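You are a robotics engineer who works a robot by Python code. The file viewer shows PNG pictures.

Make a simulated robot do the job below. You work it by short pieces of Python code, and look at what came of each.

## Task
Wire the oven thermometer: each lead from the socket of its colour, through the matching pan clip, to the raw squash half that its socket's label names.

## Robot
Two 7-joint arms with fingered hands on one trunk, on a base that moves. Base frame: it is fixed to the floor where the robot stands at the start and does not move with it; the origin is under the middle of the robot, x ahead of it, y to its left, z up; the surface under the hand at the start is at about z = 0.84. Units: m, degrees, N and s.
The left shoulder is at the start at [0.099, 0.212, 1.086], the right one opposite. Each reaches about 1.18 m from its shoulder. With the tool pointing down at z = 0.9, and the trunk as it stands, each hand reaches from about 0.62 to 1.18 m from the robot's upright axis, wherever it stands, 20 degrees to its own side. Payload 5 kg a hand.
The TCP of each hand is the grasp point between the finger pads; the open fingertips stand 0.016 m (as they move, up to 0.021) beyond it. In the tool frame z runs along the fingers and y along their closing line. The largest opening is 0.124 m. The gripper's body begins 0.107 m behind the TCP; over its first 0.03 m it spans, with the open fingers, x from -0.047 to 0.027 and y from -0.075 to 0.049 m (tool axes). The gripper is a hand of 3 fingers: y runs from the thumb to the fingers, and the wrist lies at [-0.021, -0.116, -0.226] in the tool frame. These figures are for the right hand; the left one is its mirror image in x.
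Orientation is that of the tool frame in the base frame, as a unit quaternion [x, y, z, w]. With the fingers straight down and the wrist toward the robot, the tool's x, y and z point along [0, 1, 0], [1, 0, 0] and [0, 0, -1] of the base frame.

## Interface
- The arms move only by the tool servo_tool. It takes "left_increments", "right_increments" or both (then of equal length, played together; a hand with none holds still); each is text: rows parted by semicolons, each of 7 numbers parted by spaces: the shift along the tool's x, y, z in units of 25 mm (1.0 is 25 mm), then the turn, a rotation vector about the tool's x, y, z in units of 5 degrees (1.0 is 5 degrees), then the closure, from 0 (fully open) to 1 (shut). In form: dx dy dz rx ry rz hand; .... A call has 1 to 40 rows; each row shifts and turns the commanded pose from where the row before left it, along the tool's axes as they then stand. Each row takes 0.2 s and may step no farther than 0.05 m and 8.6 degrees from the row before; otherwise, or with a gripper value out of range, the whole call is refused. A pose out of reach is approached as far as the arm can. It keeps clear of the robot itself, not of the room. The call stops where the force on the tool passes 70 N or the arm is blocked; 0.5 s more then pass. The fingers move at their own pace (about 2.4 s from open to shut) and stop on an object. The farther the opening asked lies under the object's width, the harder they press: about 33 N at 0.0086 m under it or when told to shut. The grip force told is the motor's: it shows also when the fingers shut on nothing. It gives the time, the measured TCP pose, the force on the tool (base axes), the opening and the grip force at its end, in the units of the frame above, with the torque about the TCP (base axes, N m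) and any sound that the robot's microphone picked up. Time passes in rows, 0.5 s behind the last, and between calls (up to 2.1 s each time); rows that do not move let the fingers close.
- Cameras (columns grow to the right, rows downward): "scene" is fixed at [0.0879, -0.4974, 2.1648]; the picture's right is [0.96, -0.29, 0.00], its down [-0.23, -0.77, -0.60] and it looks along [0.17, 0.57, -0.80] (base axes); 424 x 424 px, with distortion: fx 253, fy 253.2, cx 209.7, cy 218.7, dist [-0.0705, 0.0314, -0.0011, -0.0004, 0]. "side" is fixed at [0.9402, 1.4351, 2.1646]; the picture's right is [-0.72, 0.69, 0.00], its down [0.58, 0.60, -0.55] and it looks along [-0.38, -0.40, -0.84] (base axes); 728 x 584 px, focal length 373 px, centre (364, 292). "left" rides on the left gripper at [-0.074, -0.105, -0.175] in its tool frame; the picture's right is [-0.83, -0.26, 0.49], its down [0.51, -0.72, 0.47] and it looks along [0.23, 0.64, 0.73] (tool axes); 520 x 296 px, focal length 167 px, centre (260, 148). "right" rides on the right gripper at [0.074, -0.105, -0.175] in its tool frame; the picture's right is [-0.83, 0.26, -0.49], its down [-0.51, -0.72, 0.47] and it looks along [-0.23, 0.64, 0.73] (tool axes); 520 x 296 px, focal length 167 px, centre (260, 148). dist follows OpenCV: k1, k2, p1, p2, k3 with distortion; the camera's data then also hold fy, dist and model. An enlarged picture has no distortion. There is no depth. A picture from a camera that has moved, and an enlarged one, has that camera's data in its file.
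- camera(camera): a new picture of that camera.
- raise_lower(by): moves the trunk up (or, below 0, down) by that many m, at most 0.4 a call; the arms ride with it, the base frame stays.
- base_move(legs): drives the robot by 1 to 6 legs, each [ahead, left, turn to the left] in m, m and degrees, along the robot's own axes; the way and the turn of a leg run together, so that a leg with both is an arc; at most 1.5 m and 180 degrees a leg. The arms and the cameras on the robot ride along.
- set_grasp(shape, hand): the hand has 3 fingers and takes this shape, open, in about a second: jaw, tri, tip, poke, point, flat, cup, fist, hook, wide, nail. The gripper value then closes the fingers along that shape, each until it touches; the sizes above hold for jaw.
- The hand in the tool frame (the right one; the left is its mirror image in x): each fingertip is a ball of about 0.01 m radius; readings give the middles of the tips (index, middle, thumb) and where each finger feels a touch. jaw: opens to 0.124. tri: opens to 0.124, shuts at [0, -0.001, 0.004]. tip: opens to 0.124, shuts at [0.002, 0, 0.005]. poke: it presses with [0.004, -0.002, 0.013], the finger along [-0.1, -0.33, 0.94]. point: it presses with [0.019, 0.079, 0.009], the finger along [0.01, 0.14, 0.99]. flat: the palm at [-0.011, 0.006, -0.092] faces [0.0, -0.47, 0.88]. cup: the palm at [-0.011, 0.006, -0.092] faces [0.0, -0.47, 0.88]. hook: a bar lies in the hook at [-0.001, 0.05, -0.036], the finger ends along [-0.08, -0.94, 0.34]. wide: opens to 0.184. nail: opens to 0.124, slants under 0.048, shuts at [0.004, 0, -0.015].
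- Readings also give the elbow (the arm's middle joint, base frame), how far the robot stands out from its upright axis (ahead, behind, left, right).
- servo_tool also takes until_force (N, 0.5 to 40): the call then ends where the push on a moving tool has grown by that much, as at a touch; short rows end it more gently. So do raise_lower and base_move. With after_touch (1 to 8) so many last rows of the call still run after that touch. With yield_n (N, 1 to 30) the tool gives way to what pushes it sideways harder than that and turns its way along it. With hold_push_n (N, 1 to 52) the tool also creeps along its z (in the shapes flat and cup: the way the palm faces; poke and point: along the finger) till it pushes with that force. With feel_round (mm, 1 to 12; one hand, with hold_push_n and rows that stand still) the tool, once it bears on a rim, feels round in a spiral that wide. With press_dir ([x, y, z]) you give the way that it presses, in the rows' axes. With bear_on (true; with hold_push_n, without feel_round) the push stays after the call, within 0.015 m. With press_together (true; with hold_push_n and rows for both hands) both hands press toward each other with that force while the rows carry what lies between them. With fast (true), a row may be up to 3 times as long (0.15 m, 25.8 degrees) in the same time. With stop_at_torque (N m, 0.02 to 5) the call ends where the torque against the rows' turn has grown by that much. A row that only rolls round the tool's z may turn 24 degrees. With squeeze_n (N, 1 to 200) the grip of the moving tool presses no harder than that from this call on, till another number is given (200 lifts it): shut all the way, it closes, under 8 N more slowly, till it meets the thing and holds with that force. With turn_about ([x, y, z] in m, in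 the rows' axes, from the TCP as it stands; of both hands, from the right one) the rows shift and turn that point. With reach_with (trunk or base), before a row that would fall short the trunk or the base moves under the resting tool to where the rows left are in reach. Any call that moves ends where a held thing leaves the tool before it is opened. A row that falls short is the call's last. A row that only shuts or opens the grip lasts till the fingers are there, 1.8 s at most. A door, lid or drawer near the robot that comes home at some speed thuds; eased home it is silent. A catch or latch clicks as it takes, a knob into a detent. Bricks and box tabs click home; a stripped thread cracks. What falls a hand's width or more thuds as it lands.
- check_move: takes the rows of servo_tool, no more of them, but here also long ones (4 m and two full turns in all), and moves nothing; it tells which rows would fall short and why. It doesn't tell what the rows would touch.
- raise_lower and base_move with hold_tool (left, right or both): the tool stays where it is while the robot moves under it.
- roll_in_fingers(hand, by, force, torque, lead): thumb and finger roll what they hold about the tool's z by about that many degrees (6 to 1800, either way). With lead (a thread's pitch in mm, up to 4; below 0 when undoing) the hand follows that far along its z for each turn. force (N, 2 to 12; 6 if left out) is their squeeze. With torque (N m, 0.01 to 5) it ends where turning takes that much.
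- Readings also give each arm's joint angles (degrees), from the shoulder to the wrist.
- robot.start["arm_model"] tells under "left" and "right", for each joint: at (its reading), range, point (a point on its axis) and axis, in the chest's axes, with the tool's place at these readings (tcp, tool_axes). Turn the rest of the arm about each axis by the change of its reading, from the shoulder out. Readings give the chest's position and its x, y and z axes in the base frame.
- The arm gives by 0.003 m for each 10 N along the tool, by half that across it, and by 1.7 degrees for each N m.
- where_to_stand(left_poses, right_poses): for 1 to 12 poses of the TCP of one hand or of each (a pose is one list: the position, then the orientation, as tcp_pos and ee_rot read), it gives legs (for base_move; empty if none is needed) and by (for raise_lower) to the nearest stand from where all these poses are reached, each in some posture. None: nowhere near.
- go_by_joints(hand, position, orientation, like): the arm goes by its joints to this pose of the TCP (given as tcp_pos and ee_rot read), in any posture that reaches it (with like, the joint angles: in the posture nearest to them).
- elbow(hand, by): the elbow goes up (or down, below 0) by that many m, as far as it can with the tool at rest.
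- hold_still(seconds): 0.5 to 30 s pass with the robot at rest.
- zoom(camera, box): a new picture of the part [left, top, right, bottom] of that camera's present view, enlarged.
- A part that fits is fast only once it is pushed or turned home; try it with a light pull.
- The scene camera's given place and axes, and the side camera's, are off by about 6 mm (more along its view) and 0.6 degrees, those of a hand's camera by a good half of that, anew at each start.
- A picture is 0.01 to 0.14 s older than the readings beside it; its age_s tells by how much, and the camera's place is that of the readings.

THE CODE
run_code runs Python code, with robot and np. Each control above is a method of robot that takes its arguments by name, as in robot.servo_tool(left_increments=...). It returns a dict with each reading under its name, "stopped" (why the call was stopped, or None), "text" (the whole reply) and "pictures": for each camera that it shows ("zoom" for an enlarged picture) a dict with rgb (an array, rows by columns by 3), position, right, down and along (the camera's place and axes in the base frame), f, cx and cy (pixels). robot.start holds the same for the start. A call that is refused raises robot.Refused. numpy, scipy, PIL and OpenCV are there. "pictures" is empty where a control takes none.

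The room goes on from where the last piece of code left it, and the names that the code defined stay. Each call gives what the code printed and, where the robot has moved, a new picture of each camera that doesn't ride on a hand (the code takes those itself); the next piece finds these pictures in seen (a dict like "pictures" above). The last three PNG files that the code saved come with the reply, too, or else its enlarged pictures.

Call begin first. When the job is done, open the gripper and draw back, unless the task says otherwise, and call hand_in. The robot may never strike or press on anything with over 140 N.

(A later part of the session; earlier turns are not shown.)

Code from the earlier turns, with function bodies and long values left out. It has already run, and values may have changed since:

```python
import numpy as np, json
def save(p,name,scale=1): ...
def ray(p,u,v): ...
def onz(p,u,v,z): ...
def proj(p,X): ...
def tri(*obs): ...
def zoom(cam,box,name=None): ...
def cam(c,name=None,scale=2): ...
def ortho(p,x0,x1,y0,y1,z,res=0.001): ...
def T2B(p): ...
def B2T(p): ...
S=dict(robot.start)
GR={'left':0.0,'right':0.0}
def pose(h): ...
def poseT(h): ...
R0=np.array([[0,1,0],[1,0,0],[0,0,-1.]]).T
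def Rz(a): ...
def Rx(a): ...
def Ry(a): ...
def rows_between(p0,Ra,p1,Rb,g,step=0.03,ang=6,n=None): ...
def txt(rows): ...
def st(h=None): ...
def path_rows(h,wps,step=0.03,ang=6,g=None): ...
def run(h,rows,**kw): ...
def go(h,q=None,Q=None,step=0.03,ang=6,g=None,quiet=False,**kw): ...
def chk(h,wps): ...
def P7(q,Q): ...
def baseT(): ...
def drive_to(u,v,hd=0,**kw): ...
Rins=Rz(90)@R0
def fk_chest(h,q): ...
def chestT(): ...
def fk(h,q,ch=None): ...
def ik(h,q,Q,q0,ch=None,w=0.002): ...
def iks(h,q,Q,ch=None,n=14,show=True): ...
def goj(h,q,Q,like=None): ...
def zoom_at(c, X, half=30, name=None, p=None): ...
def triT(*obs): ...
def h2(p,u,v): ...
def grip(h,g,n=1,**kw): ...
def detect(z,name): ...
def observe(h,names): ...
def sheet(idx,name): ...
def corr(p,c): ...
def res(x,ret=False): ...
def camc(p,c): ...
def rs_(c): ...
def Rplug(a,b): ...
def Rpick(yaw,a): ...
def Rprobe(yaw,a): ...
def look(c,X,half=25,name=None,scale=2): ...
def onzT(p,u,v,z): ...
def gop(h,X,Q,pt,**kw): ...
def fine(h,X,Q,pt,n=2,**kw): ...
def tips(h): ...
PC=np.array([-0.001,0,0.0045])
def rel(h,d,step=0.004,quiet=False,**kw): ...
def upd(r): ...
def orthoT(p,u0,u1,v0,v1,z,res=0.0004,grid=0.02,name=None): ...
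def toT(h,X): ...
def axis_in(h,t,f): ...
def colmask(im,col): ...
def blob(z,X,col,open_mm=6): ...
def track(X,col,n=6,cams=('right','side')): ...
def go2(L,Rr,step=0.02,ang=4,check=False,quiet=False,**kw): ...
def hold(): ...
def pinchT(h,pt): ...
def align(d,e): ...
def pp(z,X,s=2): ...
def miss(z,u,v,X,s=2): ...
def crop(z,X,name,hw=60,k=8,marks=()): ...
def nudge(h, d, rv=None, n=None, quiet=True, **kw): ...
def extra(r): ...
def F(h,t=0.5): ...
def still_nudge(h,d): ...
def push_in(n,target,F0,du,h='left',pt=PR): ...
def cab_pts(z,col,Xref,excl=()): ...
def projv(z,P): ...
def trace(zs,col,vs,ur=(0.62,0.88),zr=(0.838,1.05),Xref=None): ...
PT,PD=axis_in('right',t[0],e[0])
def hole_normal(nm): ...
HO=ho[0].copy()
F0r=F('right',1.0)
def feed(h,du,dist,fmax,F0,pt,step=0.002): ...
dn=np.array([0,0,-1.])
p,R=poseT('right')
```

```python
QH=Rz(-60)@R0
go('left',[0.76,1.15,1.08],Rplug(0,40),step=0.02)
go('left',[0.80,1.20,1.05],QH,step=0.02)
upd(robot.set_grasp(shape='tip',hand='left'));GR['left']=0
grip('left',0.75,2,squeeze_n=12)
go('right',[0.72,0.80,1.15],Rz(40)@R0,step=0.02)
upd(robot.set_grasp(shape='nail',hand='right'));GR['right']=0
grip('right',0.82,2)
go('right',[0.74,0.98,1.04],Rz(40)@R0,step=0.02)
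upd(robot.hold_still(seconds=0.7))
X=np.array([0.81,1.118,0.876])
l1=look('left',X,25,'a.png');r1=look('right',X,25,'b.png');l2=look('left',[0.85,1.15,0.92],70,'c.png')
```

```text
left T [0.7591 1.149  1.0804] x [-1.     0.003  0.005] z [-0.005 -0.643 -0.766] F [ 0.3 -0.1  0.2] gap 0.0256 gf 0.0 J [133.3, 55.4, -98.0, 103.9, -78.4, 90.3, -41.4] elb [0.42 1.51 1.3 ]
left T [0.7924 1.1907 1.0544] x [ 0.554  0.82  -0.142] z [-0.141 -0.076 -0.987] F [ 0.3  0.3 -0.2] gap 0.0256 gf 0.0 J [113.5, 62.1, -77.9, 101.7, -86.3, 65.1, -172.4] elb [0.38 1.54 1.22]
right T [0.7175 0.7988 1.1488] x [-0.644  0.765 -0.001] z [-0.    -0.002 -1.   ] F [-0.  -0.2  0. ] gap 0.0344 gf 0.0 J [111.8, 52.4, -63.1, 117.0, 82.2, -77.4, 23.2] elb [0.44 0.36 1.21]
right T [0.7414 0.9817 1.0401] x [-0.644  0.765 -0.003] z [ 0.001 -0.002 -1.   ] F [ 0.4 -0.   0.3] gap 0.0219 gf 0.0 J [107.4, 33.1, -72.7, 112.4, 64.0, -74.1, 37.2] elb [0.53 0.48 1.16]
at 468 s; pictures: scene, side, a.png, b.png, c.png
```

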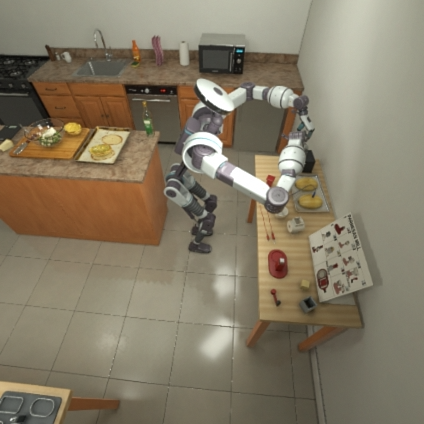

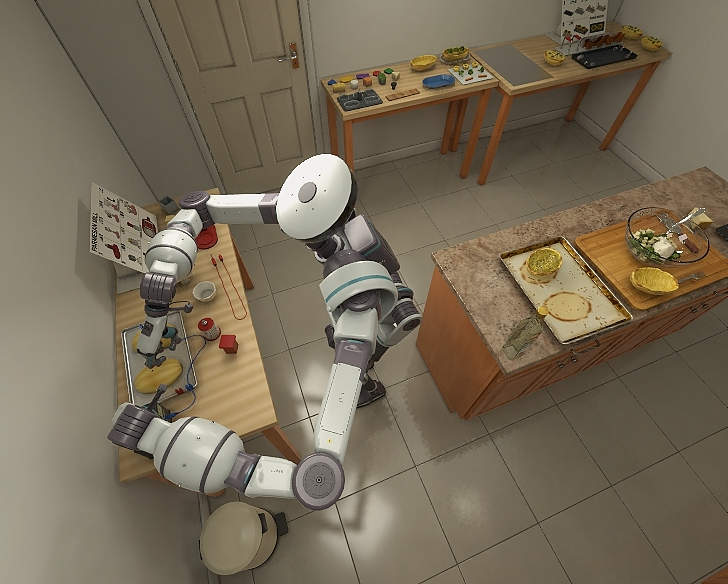

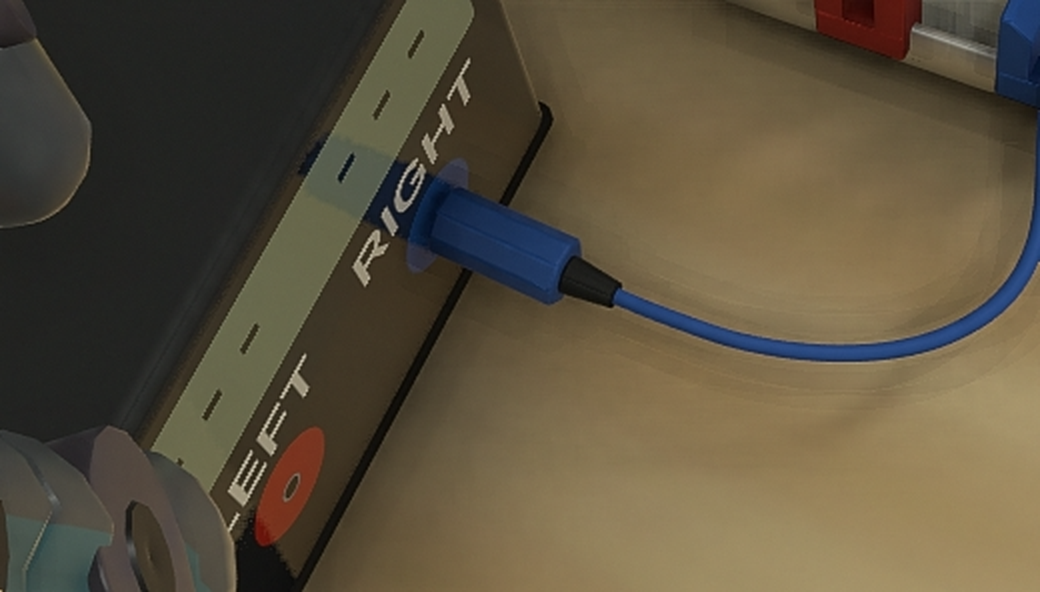

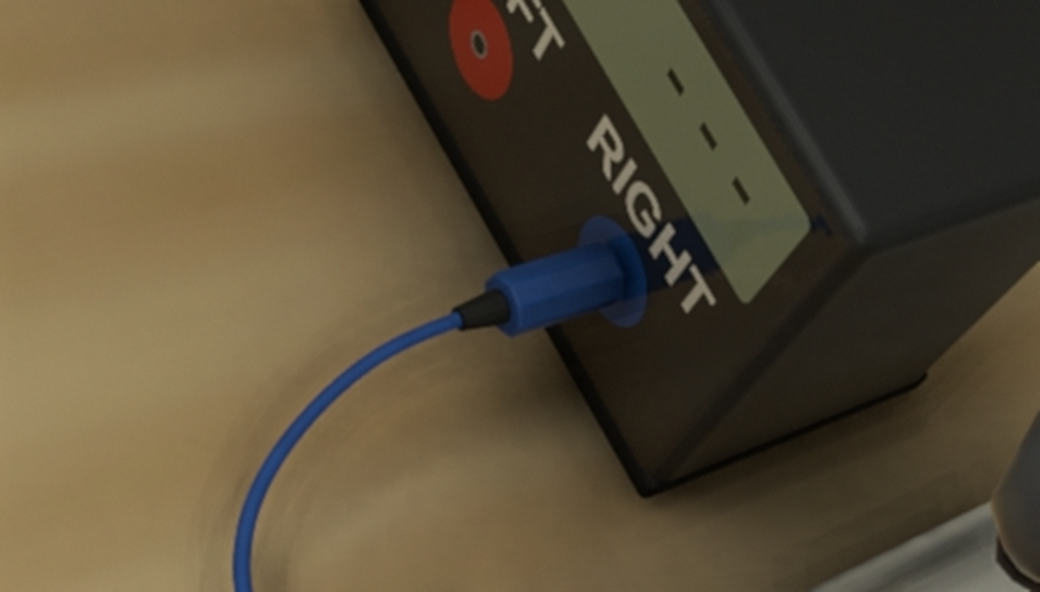

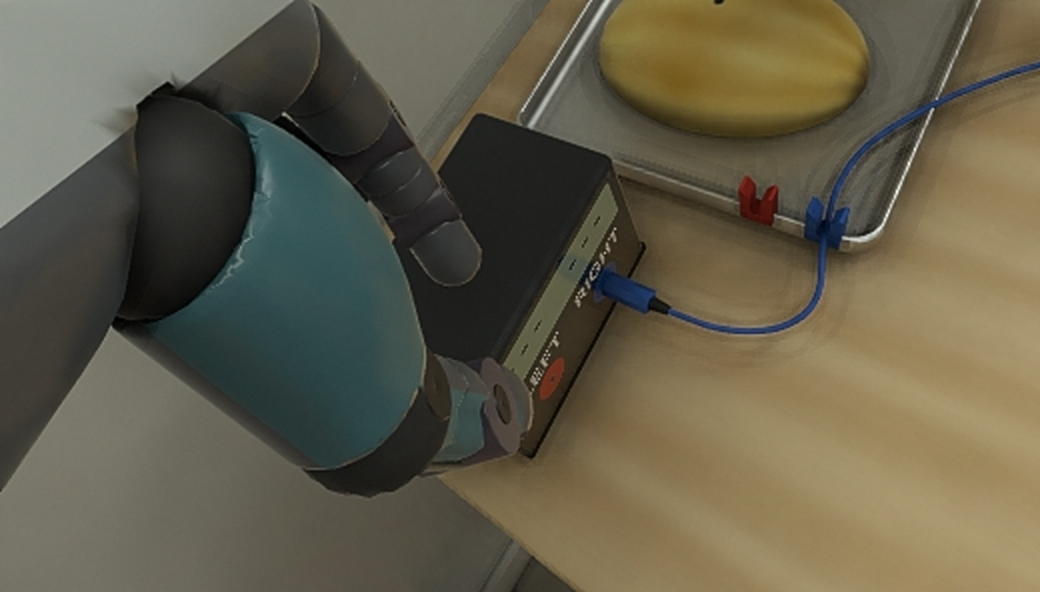

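```python
e=triT(h2(l1,618,294),h2(r1,458,319));so=triT(h2(l1,437,215),h2(r1,613,271));rs=triT(h2(l1,291,486),h2(r1,479,44));co=triT(h2(l2,610,157),h2(r1,862,240))
print(e,so,rs,co,np.linalg.norm(so[0]-e[0]));dv=rs[0]-so[0];dv[2]=0;dv/=np.linalg.norm(dv);du=np.array([dv[1],-dv[0],0]);print(du)
print(onzT(l2,478,113,co[0][2]))
EB=e[0].copy();SB=so[0].copy();RS=rs[0].copy();ZT=co[0][2]
QH=Rz(-26)@R0@Ry(-10)
C0=(so[0]+rs[0])/2+du*0.04+dv*0.015;C0[2]=ZT+0.013
print(C0,chk('left',[(C0+[0,0,0.03],QH),(C0,QH)]))
gop('left',C0+[0,0,0.025],QH,PC,step=0.015)
r=rel('left',[0,0,-0.04],step=0.003,until_force=4);print(S['left_touch'],tips('left'))
```

```text
(array([0.7897, 1.1143, 0.881 ]), [0.0002, 0.0002]) (array([0.8275, 1.1172, 0.8811]), [0.0002, 0.0002]) (array([0.8228, 1.177 , 0.8814]), [0.0004, 0.0004]) (array([0.8315, 1.0791, 0.9536]), [0.0004, 0.0004]) 0.03791529282793104
[0.9969 0.0792 0.    ]
[0.912  1.0846 0.9536]
[0.8638 1.1652 0.9666] every row is in reach
left fingertips at the last pose, as now bent (base frame): [[1.257, 0.727, 0.963], [1.257, 0.766, 1.022], [1.225, 0.767, 0.964]]
left T [0.8656 1.1656 0.9959] x [ 0.433  0.884 -0.174] z [-0.078 -0.155 -0.985] F [ 0.1  1.2 -0.8] gap 0.0308 gf 0.1 J [108.7, 56.4, -78.7, 95.1, -94.4, 55.9, -164.4] elb [0.42 1.52 1.19]
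STOPPED stopped in row 13 (left hand): the force on the tool changed by as much as was asked; the commanded pose now lies on the row's line, as far along as the tool got
left T [0.8654 1.1667 0.967 ] x [ 0.433  0.884 -0.174] z [-0.078 -0.155 -0.985] F [-0.5 -0.1  0.8] gap 0.0308 gf 0.1 J [107.7, 56.4, -80.8, 94.7, -95.1, 53.1, -164.6] elb [0.42 1.51 1.18]
[None, None, [0.008, -0.0285, 0.0162]] [[0.8869 1.153  0.9629]
 [0.8705 1.1889 1.021 ]
 [0.8415 1.1775 0.9628]]
at 473 s; pictures: scene, side
```

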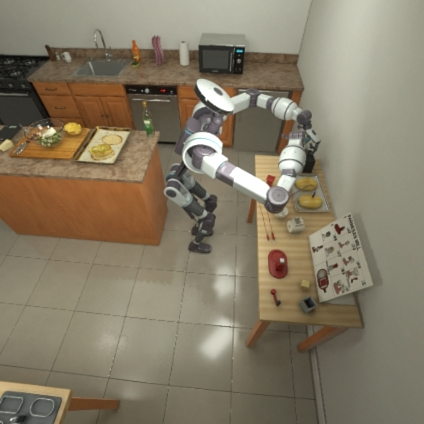

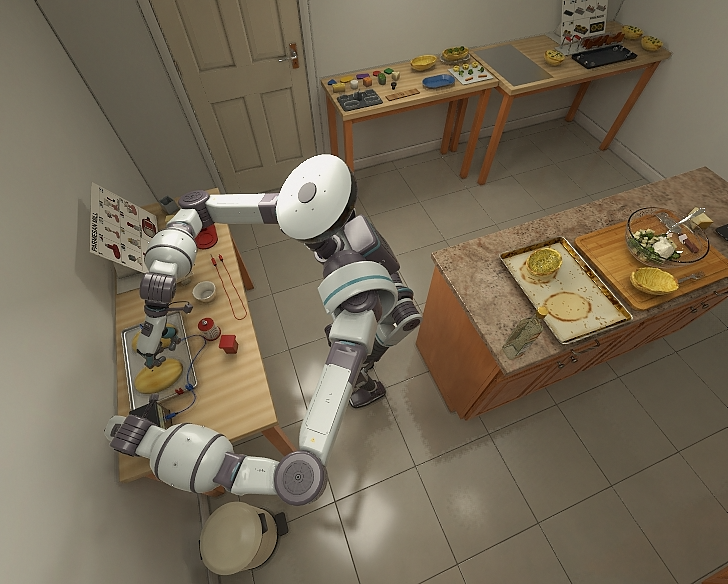

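```python
PRR=np.array([0.004,-0.0008,-0.015])
QR=Rz(4.5)@Rins@Ry(-12)
Gr=EB+du*0.0005;Gr[2]=0.877
print(chk('right',[(Gr+[-0.01,0,0.07]-QR@PRR,QR),(Gr-QR@PRR,QR)]))
gop('right',Gr+[-0.02,-0.02,0.09],QR,PRR,step=0.015)
gop('right',Gr+[-0.004,0,0.03],QR,PRR,step=0.01);upd(robot.hold_still(seconds=0.5))
gop('right',Gr+[-0.001,0,0],QR,PRR,step=0.004,until_force=3);upd(robot.hold_still(seconds=0.5))
print(pinchT('right',PRR)-Gr,tips('right'));st('left')
l1=look('left',Gr,25,'a.png');r1=look('right',Gr,25,'b.png');s1=look('side',Gr,20,'c.png',1.3)
```

```text
every row is in reach
right fingertips at the last pose, as now bent (base frame): [[1.16, 0.75, 0.875], [1.161, 0.724, 0.921], [1.148, 0.709, 0.878]]
right T [0.7756 1.0966 0.9525] x [-0.976 -0.076 -0.205] z [ 0.204  0.018 -0.979] F [1.4 0.3 0.3] gap 0.0219 gf 0.2 J [103.6, 20.1, -77.0, 92.0, 84.1, -60.3, -30.9] elb [0.57 0.58 1.12]
right T [0.7945 1.1143 0.8935] x [-0.974 -0.075 -0.213] z [ 0.213  0.008 -0.977] F [ 0.4 -0.4  0.4] gap 0.0219 gf 0.1 J [100.8, 17.0, -79.1, 86.4, 81.8, -57.0, -34.1] elb [0.57 0.61 1.1 ]
right T [0.7954 1.1157 0.8631] x [-0.975 -0.08  -0.205] z [ 0.204  0.019 -0.979] F [-0.3  0.3  0.3] gap 0.0219 gf 0.1 J [98.5, 16.6, -79.3, 84.8, 81.4, -55.6, -36.2] elb [0.56 0.61 1.08]
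[-0.0018  0.0001  0.0001] [[0.7852 1.1359 0.875 ]
 [0.7962 1.1122 0.9214]
 [0.7906 1.0933 0.8777]]
left T [0.8655 1.167  0.9671] x [ 0.433  0.884 -0.174] z [-0.078 -0.155 -0.985] F [0.4 0.5 0.4] gap 0.0308 gf 0.1 J [107.7, 56.4, -80.7, 94.8, -95.1, 53.1, -164.7] elb [0.42 1.52 1.18]
at 480 s; pictures: scene, side, a.png, b.png, c.png
```

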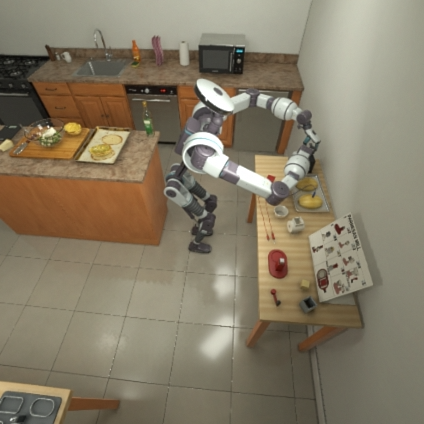

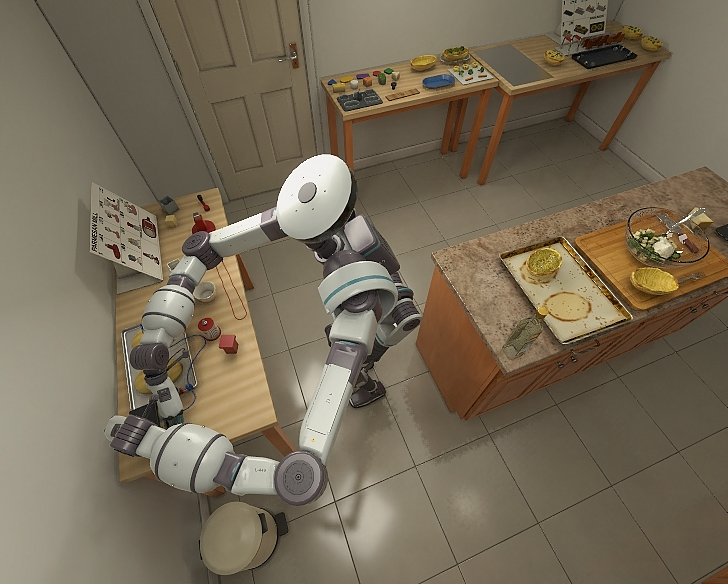

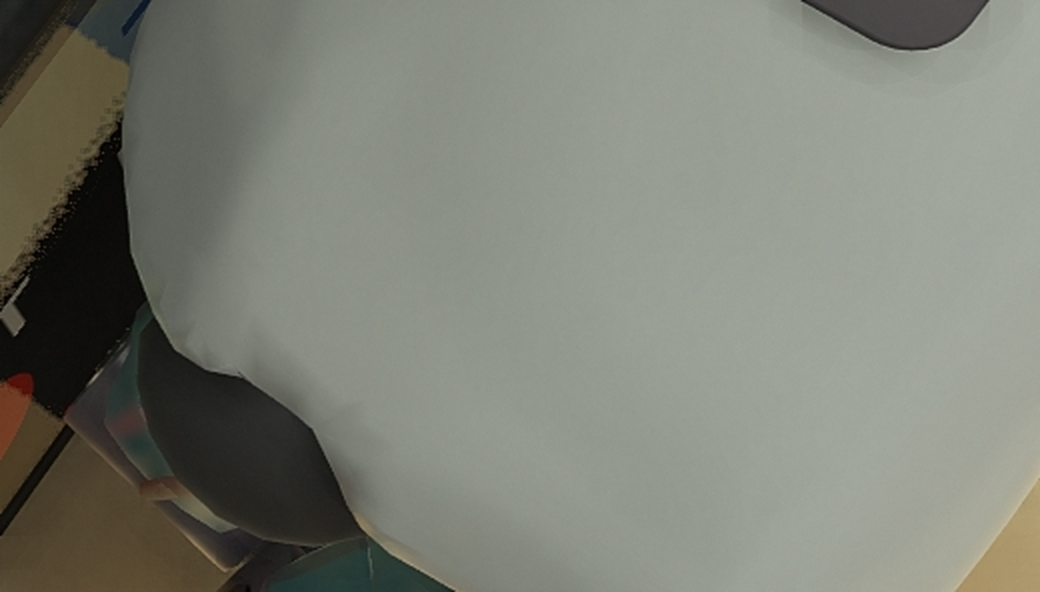

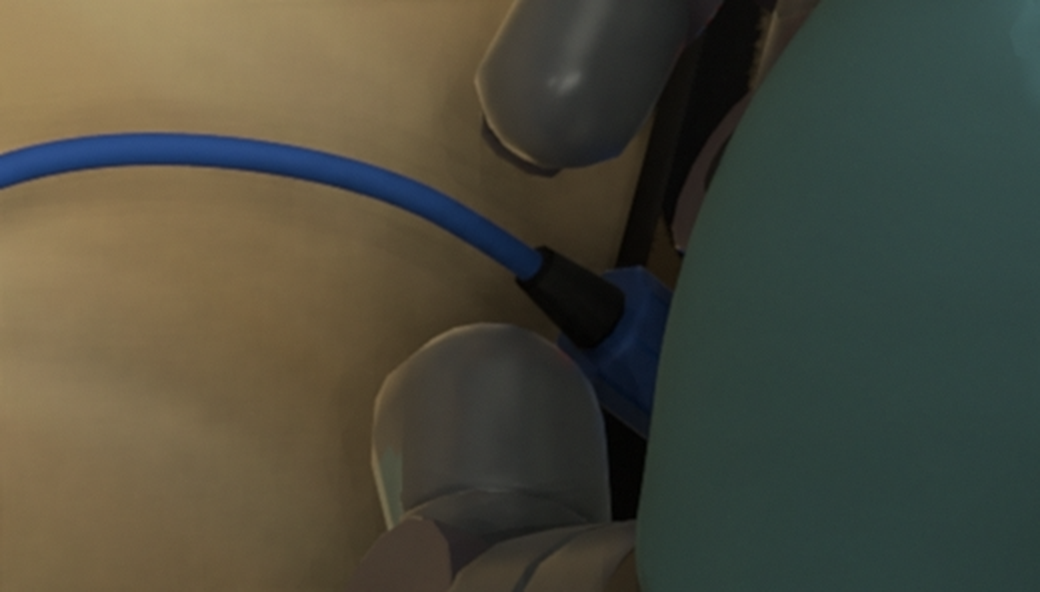

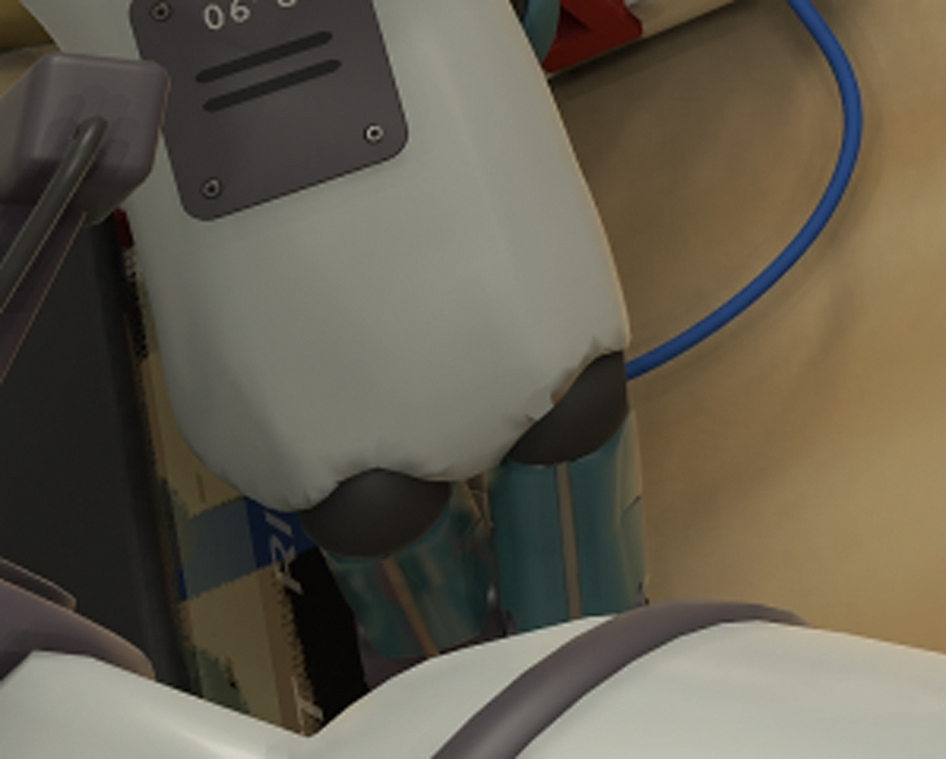

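```python
F0r=F('right',1.0)
r=grip('right',1.0,4,squeeze_n=16);print(S['right_touch'],S['right_fingertips'],F('right')-F0r)
p,R=poseT('left');pd=[float(x) for x in R.T@np.array([0,0,-1.])]
r=run('left',[[0]*6+[GR['left']]]*6,hold_push_n=22,press_dir=pd,bear_on=True);extra(r);print(B2T(S['left_force']))
r1=look('right',Gr,25,'a.png');pl0=poseT('left')[0]
x0=pinchT('right',PRR)
f=F('right')-F0r
for i in range(14):
    lat=f-du*(f@du);push=-f@du
    if push>15.5: break
    d=np.clip(lat*0.0002,-0.0006,0.0006)+du*0.0009
    f=still_nudge('right',d)-F0r;print(i,f.round(1),((pinchT('right',PRR)-x0)*1000).round(1),'L',B2T(S['left_force']).round(1),((poseT('left')[0]-pl0)*1000).round(1))
print(S['right_touch'],S['right_fingertips'])
r2=look('right',Gr,25,'b.png')
```

```text
[[0.0014, 0.001, -0.0123], None, [0.0022, -0.0045, -0.0129]] [[0.006, 0.0056, -0.0134], [-0.0126, -0.005, -0.0674], [0.0034, -0.0117, -0.0164]] [-2.475   0.4941  0.3   ]
['clock: 485.7']
[-2.8724  1.1956 21.7   ]
0 [ 2.9 -1.3  0.5] [0.1 0.3 0. ] L [-1.1  1.5 22.4] [ 0.2 -0.1  0.5]
1 [-8.5 -1.   0.4] [-3.2  1.9 -0.5] L [-0.7  1.5 20.1] [-0.5  0.1  0.3]
2 [-9.2 -1.6 -0.9] [-2.8  1.1 -0.1] L [-1.   0.7 23. ] [-0.3  0.1  0.5]
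3 [-10.3  -1.2   0.7] [-1.9  0.9 -0. ] L [-0.4  0.9 20.6] [0. 0. 0.]
4 [-10.   -0.2   0.6] [-1.7  0.8  0.3] L [-0.9  0.5 22.4] [-0.3 -1.6  0.4]
5 [-12.   -1.4   0.8] [-1.4  2.4  0.2] L [ 0.8 -0.8 20.9] [ 0.3 -1.2 -0.2]
6 [-14.3  -1.3   1.8] [-1.3  2.4  0.1] L [ 0.8  0.2 22.1] [-0.1 -1.3 -0.1]
7 [-17.7  -1.8   0.3] [-1.   0.3 -0. ] L [ 2.7  1.8 20.5] [-0.1 -1.6 -0.6]
[[0.0005, 0.0026, -0.0131], None, [-0.0002, -0.002, -0.0143]] [[0.0072, 0.0047, -0.0146], [-0.0117, -0.003, -0.0709], [0.0007, -0.0103, -0.0165]]
at 495 s; pictures: scene, side, a.png, b.png
```

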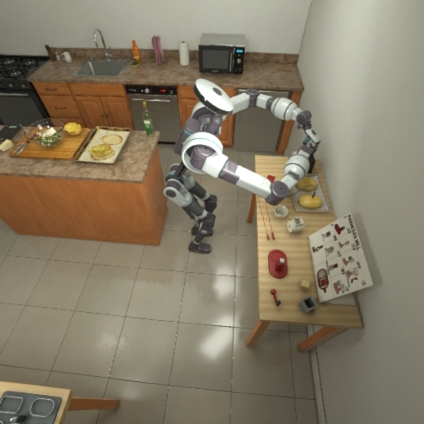

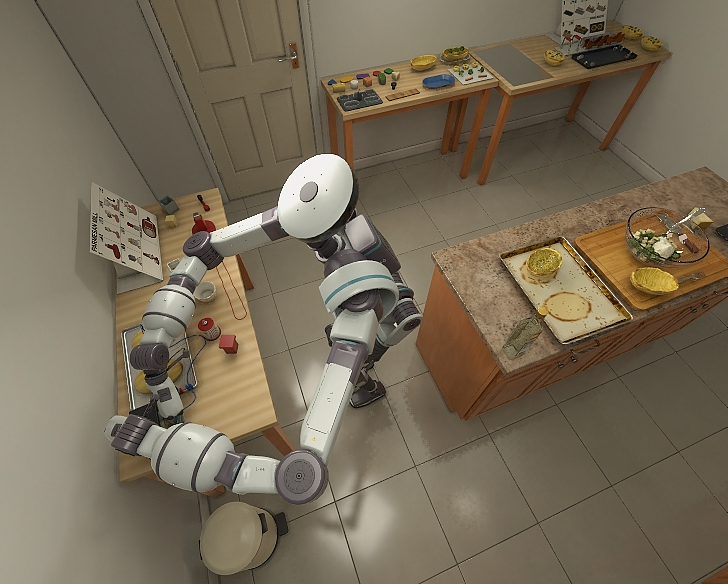

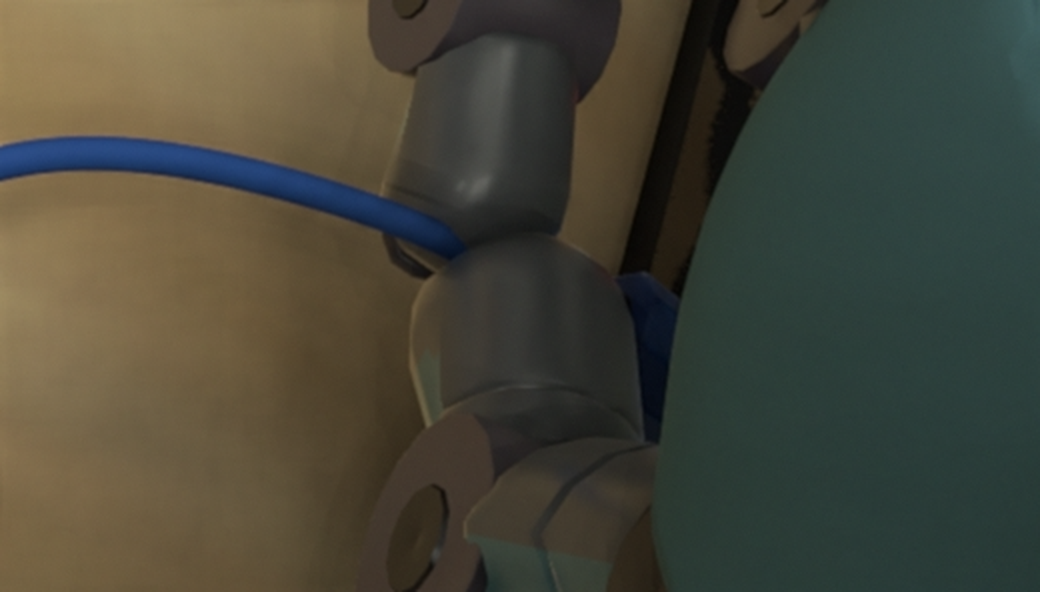

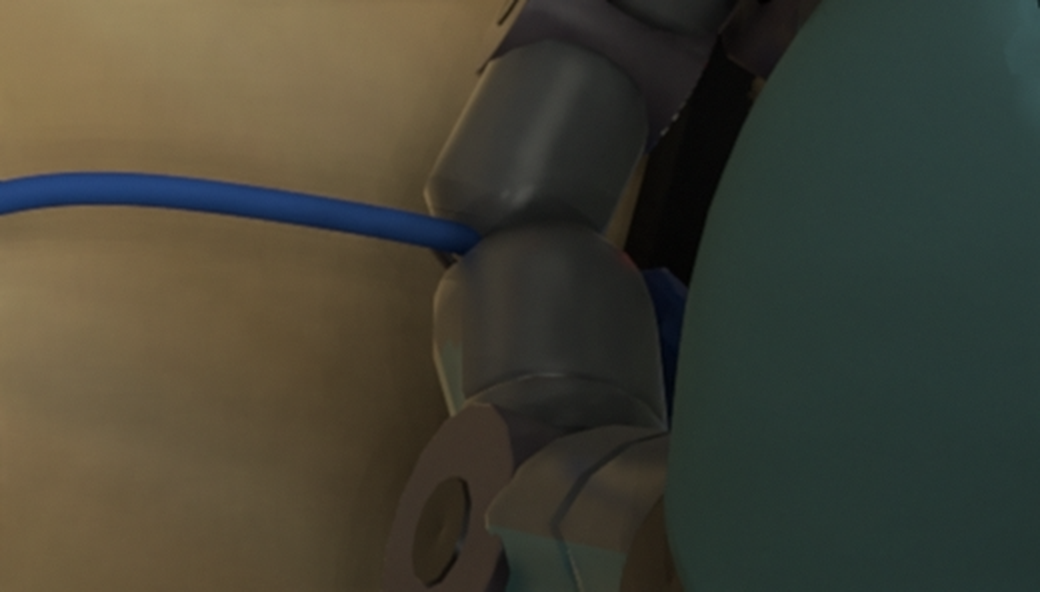

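```python
nudge('right',-du*0.004,n=3)
grip('right',0.8,3)
nudge('right',[-0.012,0,0.05],n=8)
nudge('left',[0,0,0.03],n=6)
go('left',[0.80,1.25,1.06],Rpick(-20,10),step=0.02)
go('right',[0.80,1.03,1.02],Rz(80)@R0,step=0.015)
Qv=Rx(25)@Rz(70)@R0
go('right',[0.895,1.0,1.03],Qv,step=0.015);upd(robot.hold_still(seconds=0.7))
r1=look('right',SB,25,'a.png');print(B2T(r1['position']));rc=crop(r1,SB,'b.png',hw=70,k=7);l1=look('left',[0.78,1.08,0.88],50,'c.png')
```

```text
right moved [-0.   1.2 -0.8] F [-6.4 -1.2  0.1] gap 0.0 []
right moved [-12.9   1.1  49.8] F [ 0.8 -0.2  0.8] gap 0.0264 []
left moved [ 1.1 -0.8 15.5] F [-0.4 -0.4  0. ] gap 0.0306 []
left T [0.8007 1.2508 1.0598] x [ 0.335  0.925 -0.178] z [-0.057 -0.169 -0.984] F [ 0.2  0.3 -0.1] gap 0.0306 gf 0.0 J [111.9, 68.9, -76.6, 104.2, -92.0, 59.6, -160.6] elb [0.34 1.57 1.21]
right T [0.797  1.0292 1.0195] x [-0.987  0.163  0.005] z [-0.004  0.004 -1.   ] F [ 0.4  0.6 -0.1] gap 0.0264 gf 0.0 J [106.5, 24.1, -71.5, 89.2, 91.4, -68.3, -19.7] elb [0.56 0.55 1.15]
right T [0.8955 1.0014 1.0323] x [-0.939  0.312  0.147] z [-0.001  0.426 -0.905] F [0.2 0.4 0.8] gap 0.0264 gf 0.0 J [96.9, 26.3, -59.6, 78.3, 102.4, -54.4, -30.6] elb [0.54 0.53 1.09]
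[0.7896 0.8544 1.1563]
at 510 s; pictures: scene, side, a.png, b.png, c.png
```

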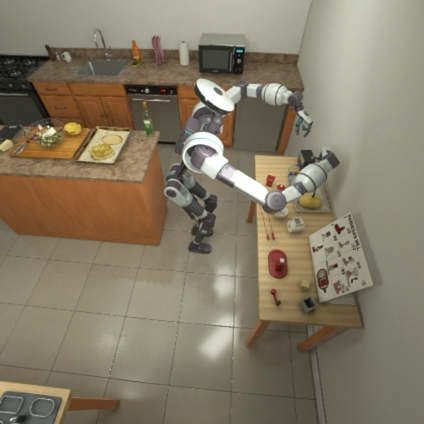

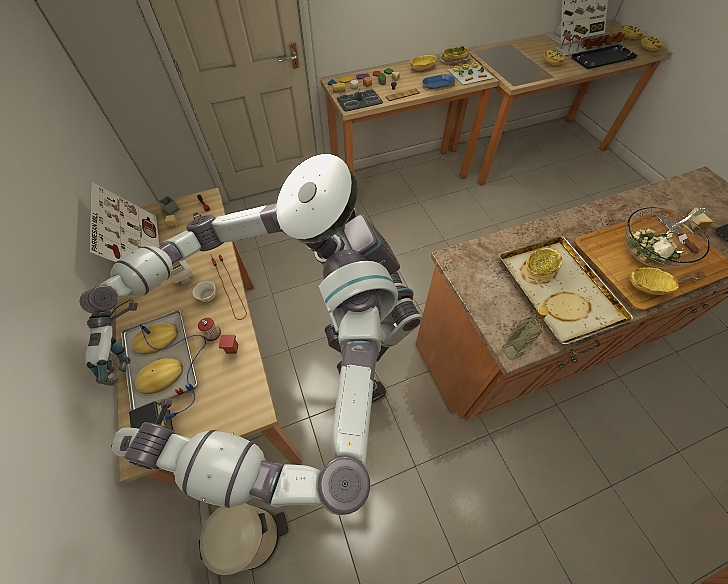

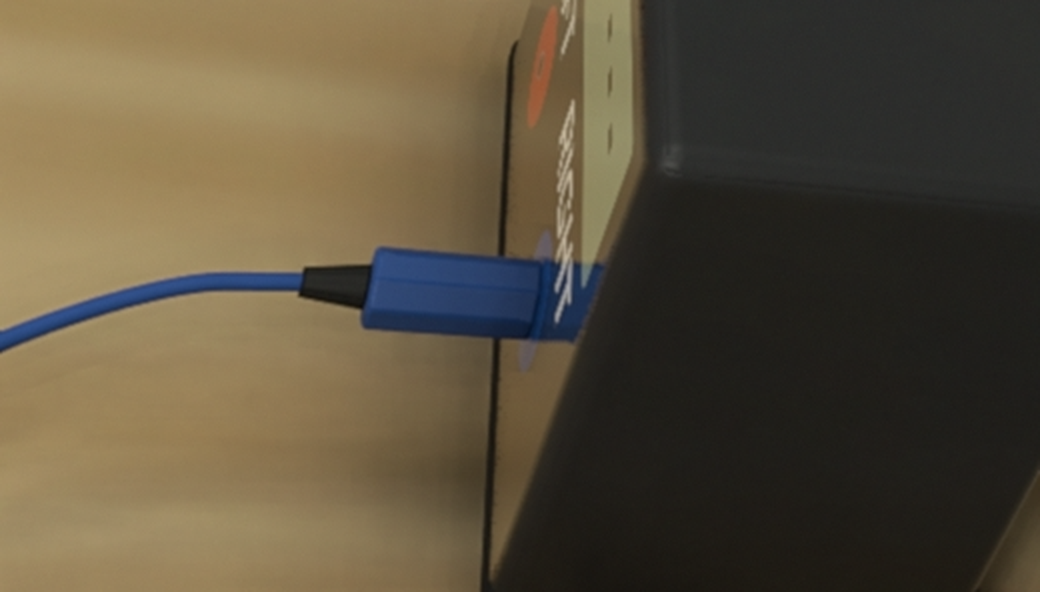

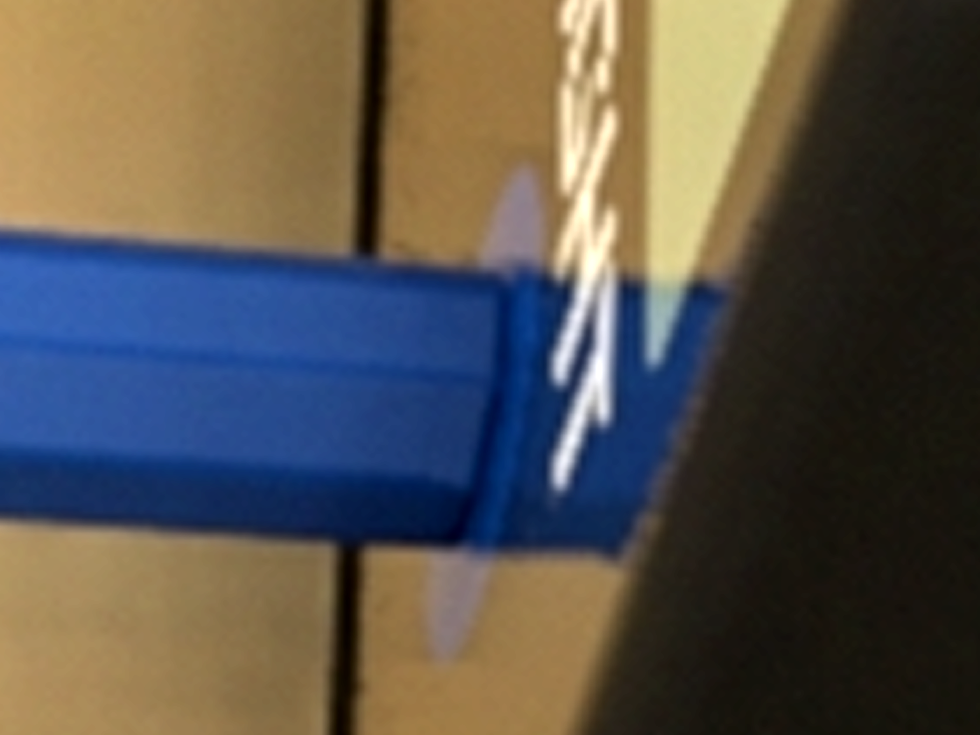

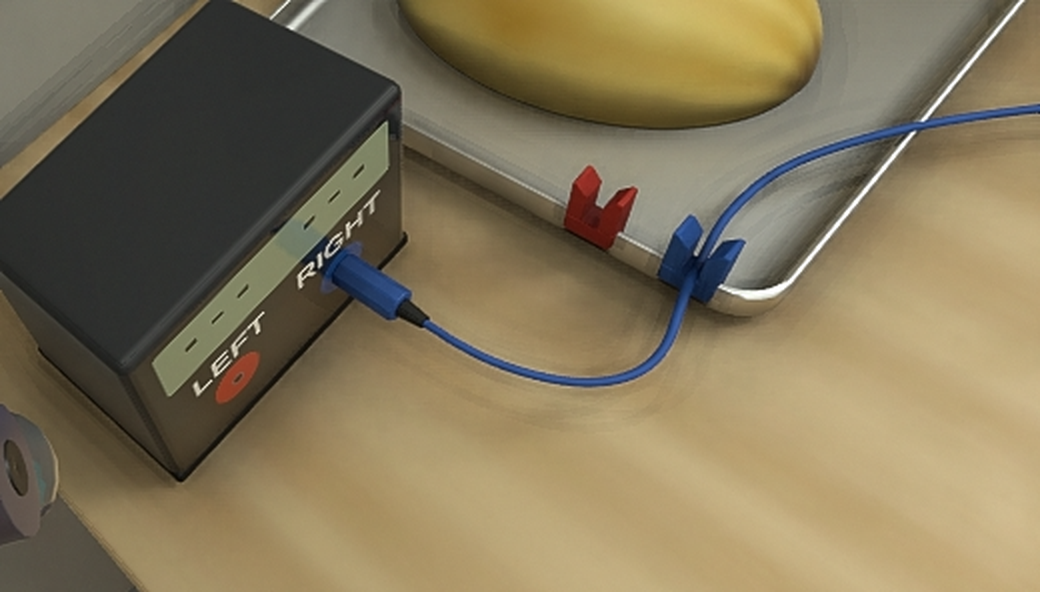

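```python
go('right',[0.80,0.92,1.16],Rz(60)@R0,step=0.02)
go('right',[0.66,0.70,1.22],Rz(35)@R0,step=0.025)
go('left',[0.74,1.17,1.20],Rpick(0,10),step=0.025)
upd(robot.set_grasp(shape='tip',hand='right'));GR['right']=0;grip('right',0.85,2)
drive_to(0.03,0.48);drive_to(-0.13,0.36);st()
```

```text
right T [0.8015 0.9185 1.1577] x [-0.864  0.503 -0.003] z [ 0.004  0.002 -1.   ] F [-0.2  0.4 -0.1] gap 0.0264 gf 0.0 J [116.4, 35.6, -68.6, 97.4, 90.2, -73.2, 1.4] elb [0.53 0.46 1.23]
right T [0.6578 0.7001 1.2203] x [-0.58   0.814  0.005] z [-0.     0.006 -1.   ] F [-0.5 -0.1  0.3] gap 0.0264 gf 0.0 J [121.1, 65.7, -62.6, 121.1, 93.6, -80.1, 21.7] elb [0.34 0.3  1.25]
left T [0.7421 1.1718 1.2012] x [ 0.001  0.984 -0.178] z [ 0.001 -0.178 -0.984] F [-0.6  0.4 -0.1] gap 0.0306 gf 0.1 J [125.5, 64.6, -73.6, 117.1, -101.3, 79.7, -122.8] elb [0.36 1.56 1.27]
stopped None [ 0.028  0.475 -0.4  ] [0.747, 0.263, 0.716, 0.724]
stopped None [-0.126  0.356  0.1  ] [0.746, 0.264, 0.715, 0.725]
left T [0.5632 0.6017 1.2033] x [-0.007  0.984 -0.176] z [ 0.002 -0.176 -0.984] F [-0.1 -0.7  0.6] gap 0.0306 gf 0.0 J [125.5, 64.6, -73.6, 117.1, -101.3, 79.6, -122.8] elb [0.18 0.99 1.27]
right T [0.4845 0.1311 1.2217] x [-0.578  0.816  0.004] z [-0.003  0.003 -1.   ] F [-1.4  0.6  0. ] gap 0.019 gf 0.0 J [120.8, 65.8, -62.8, 121.3, 93.2, -80.1, 22.3] elb [ 0.17 -0.28  1.25]
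at 528 s; pictures: scene, side
```

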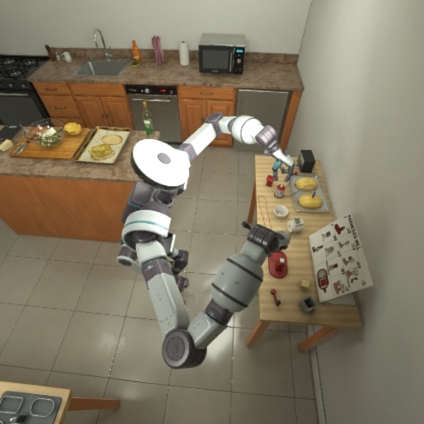

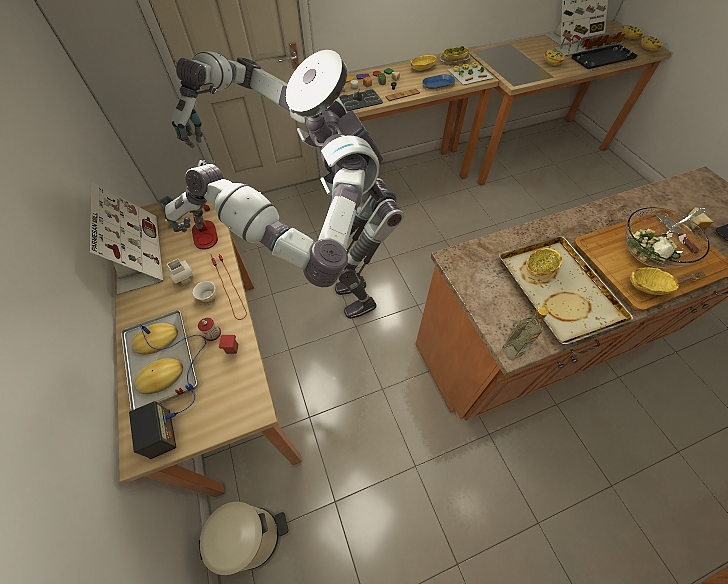

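```python
Qv=Rx(30)@Rz(70)@R0
print(chk('right',[([0.49,0.17,1.10],Rz(55)@R0),([0.48,0.21,0.96],Qv)]))
go('right',[0.49,0.17,1.10],Rz(55)@R0,step=0.025);go('right',[0.48,0.21,0.96],Qv,step=0.02)
print(chk('left',[([0.58,0.52,1.0],Rpick(10,0)),([0.55,0.46,0.84],Rpick(12,0))]))
go('left',[0.58,0.54,0.99],Rpick(10,0),step=0.02,g=0.82);upd(robot.hold_still(seconds=0.7))
X=np.array([0.56,0.455,0.847])
l1=look('left',X,30,'a.png');r1=look('right',X,25,'b.png');lt=look('left',X+[0.04,0,0],100);orthoT(lt,0.44,0.76,0.30,0.66,0.846,name='c.png');
```

```text
every row is in reach
right fingertips at the last pose, as now bent (base frame): [[0.537, 0.028, 0.964], [0.522, -0.024, 1.004], [0.514, 0.002, 0.946]]
right T [0.4914 0.1733 1.099 ] x [-0.821  0.571  0.   ] z [ 0.  0. -1.] F [-0.1 -0.1  0.5] gap 0.019 gf 0.0 J [107.9, 64.4, -65.6, 121.9, 93.5, -68.5, 1.9] elb [ 0.18 -0.27  1.2 ]
right T [0.4806 0.2083 0.96  ] x [-0.938  0.301  0.173] z [ 0.001  0.501 -0.866] F [-0.6 -0.   0.2] gap 0.019 gf 0.1 J [79.3, 68.6, -60.1, 116.5, 125.3, -39.3, -46.8] elb [ 0.12 -0.29  1.11]
every row is in reach
left fingertips at the last pose, as now bent (base frame): [[0.709, 0.213, 0.834], [0.682, 0.232, 0.896], [0.659, 0.223, 0.835]]
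left T [0.5779 0.5418 0.9887] x [-0.172  0.985  0.007] z [-0.003  0.006 -1.   ] F [ 1.  -0.2 -0.8] gap 0.0202 gf 0.1 J [113.5, 54.1, -85.7, 121.7, -128.3, 84.2, -101.4] elb [0.26 0.93 1.2 ]
at 535 s; pictures: scene, side, a.png, b.png, c.png
```

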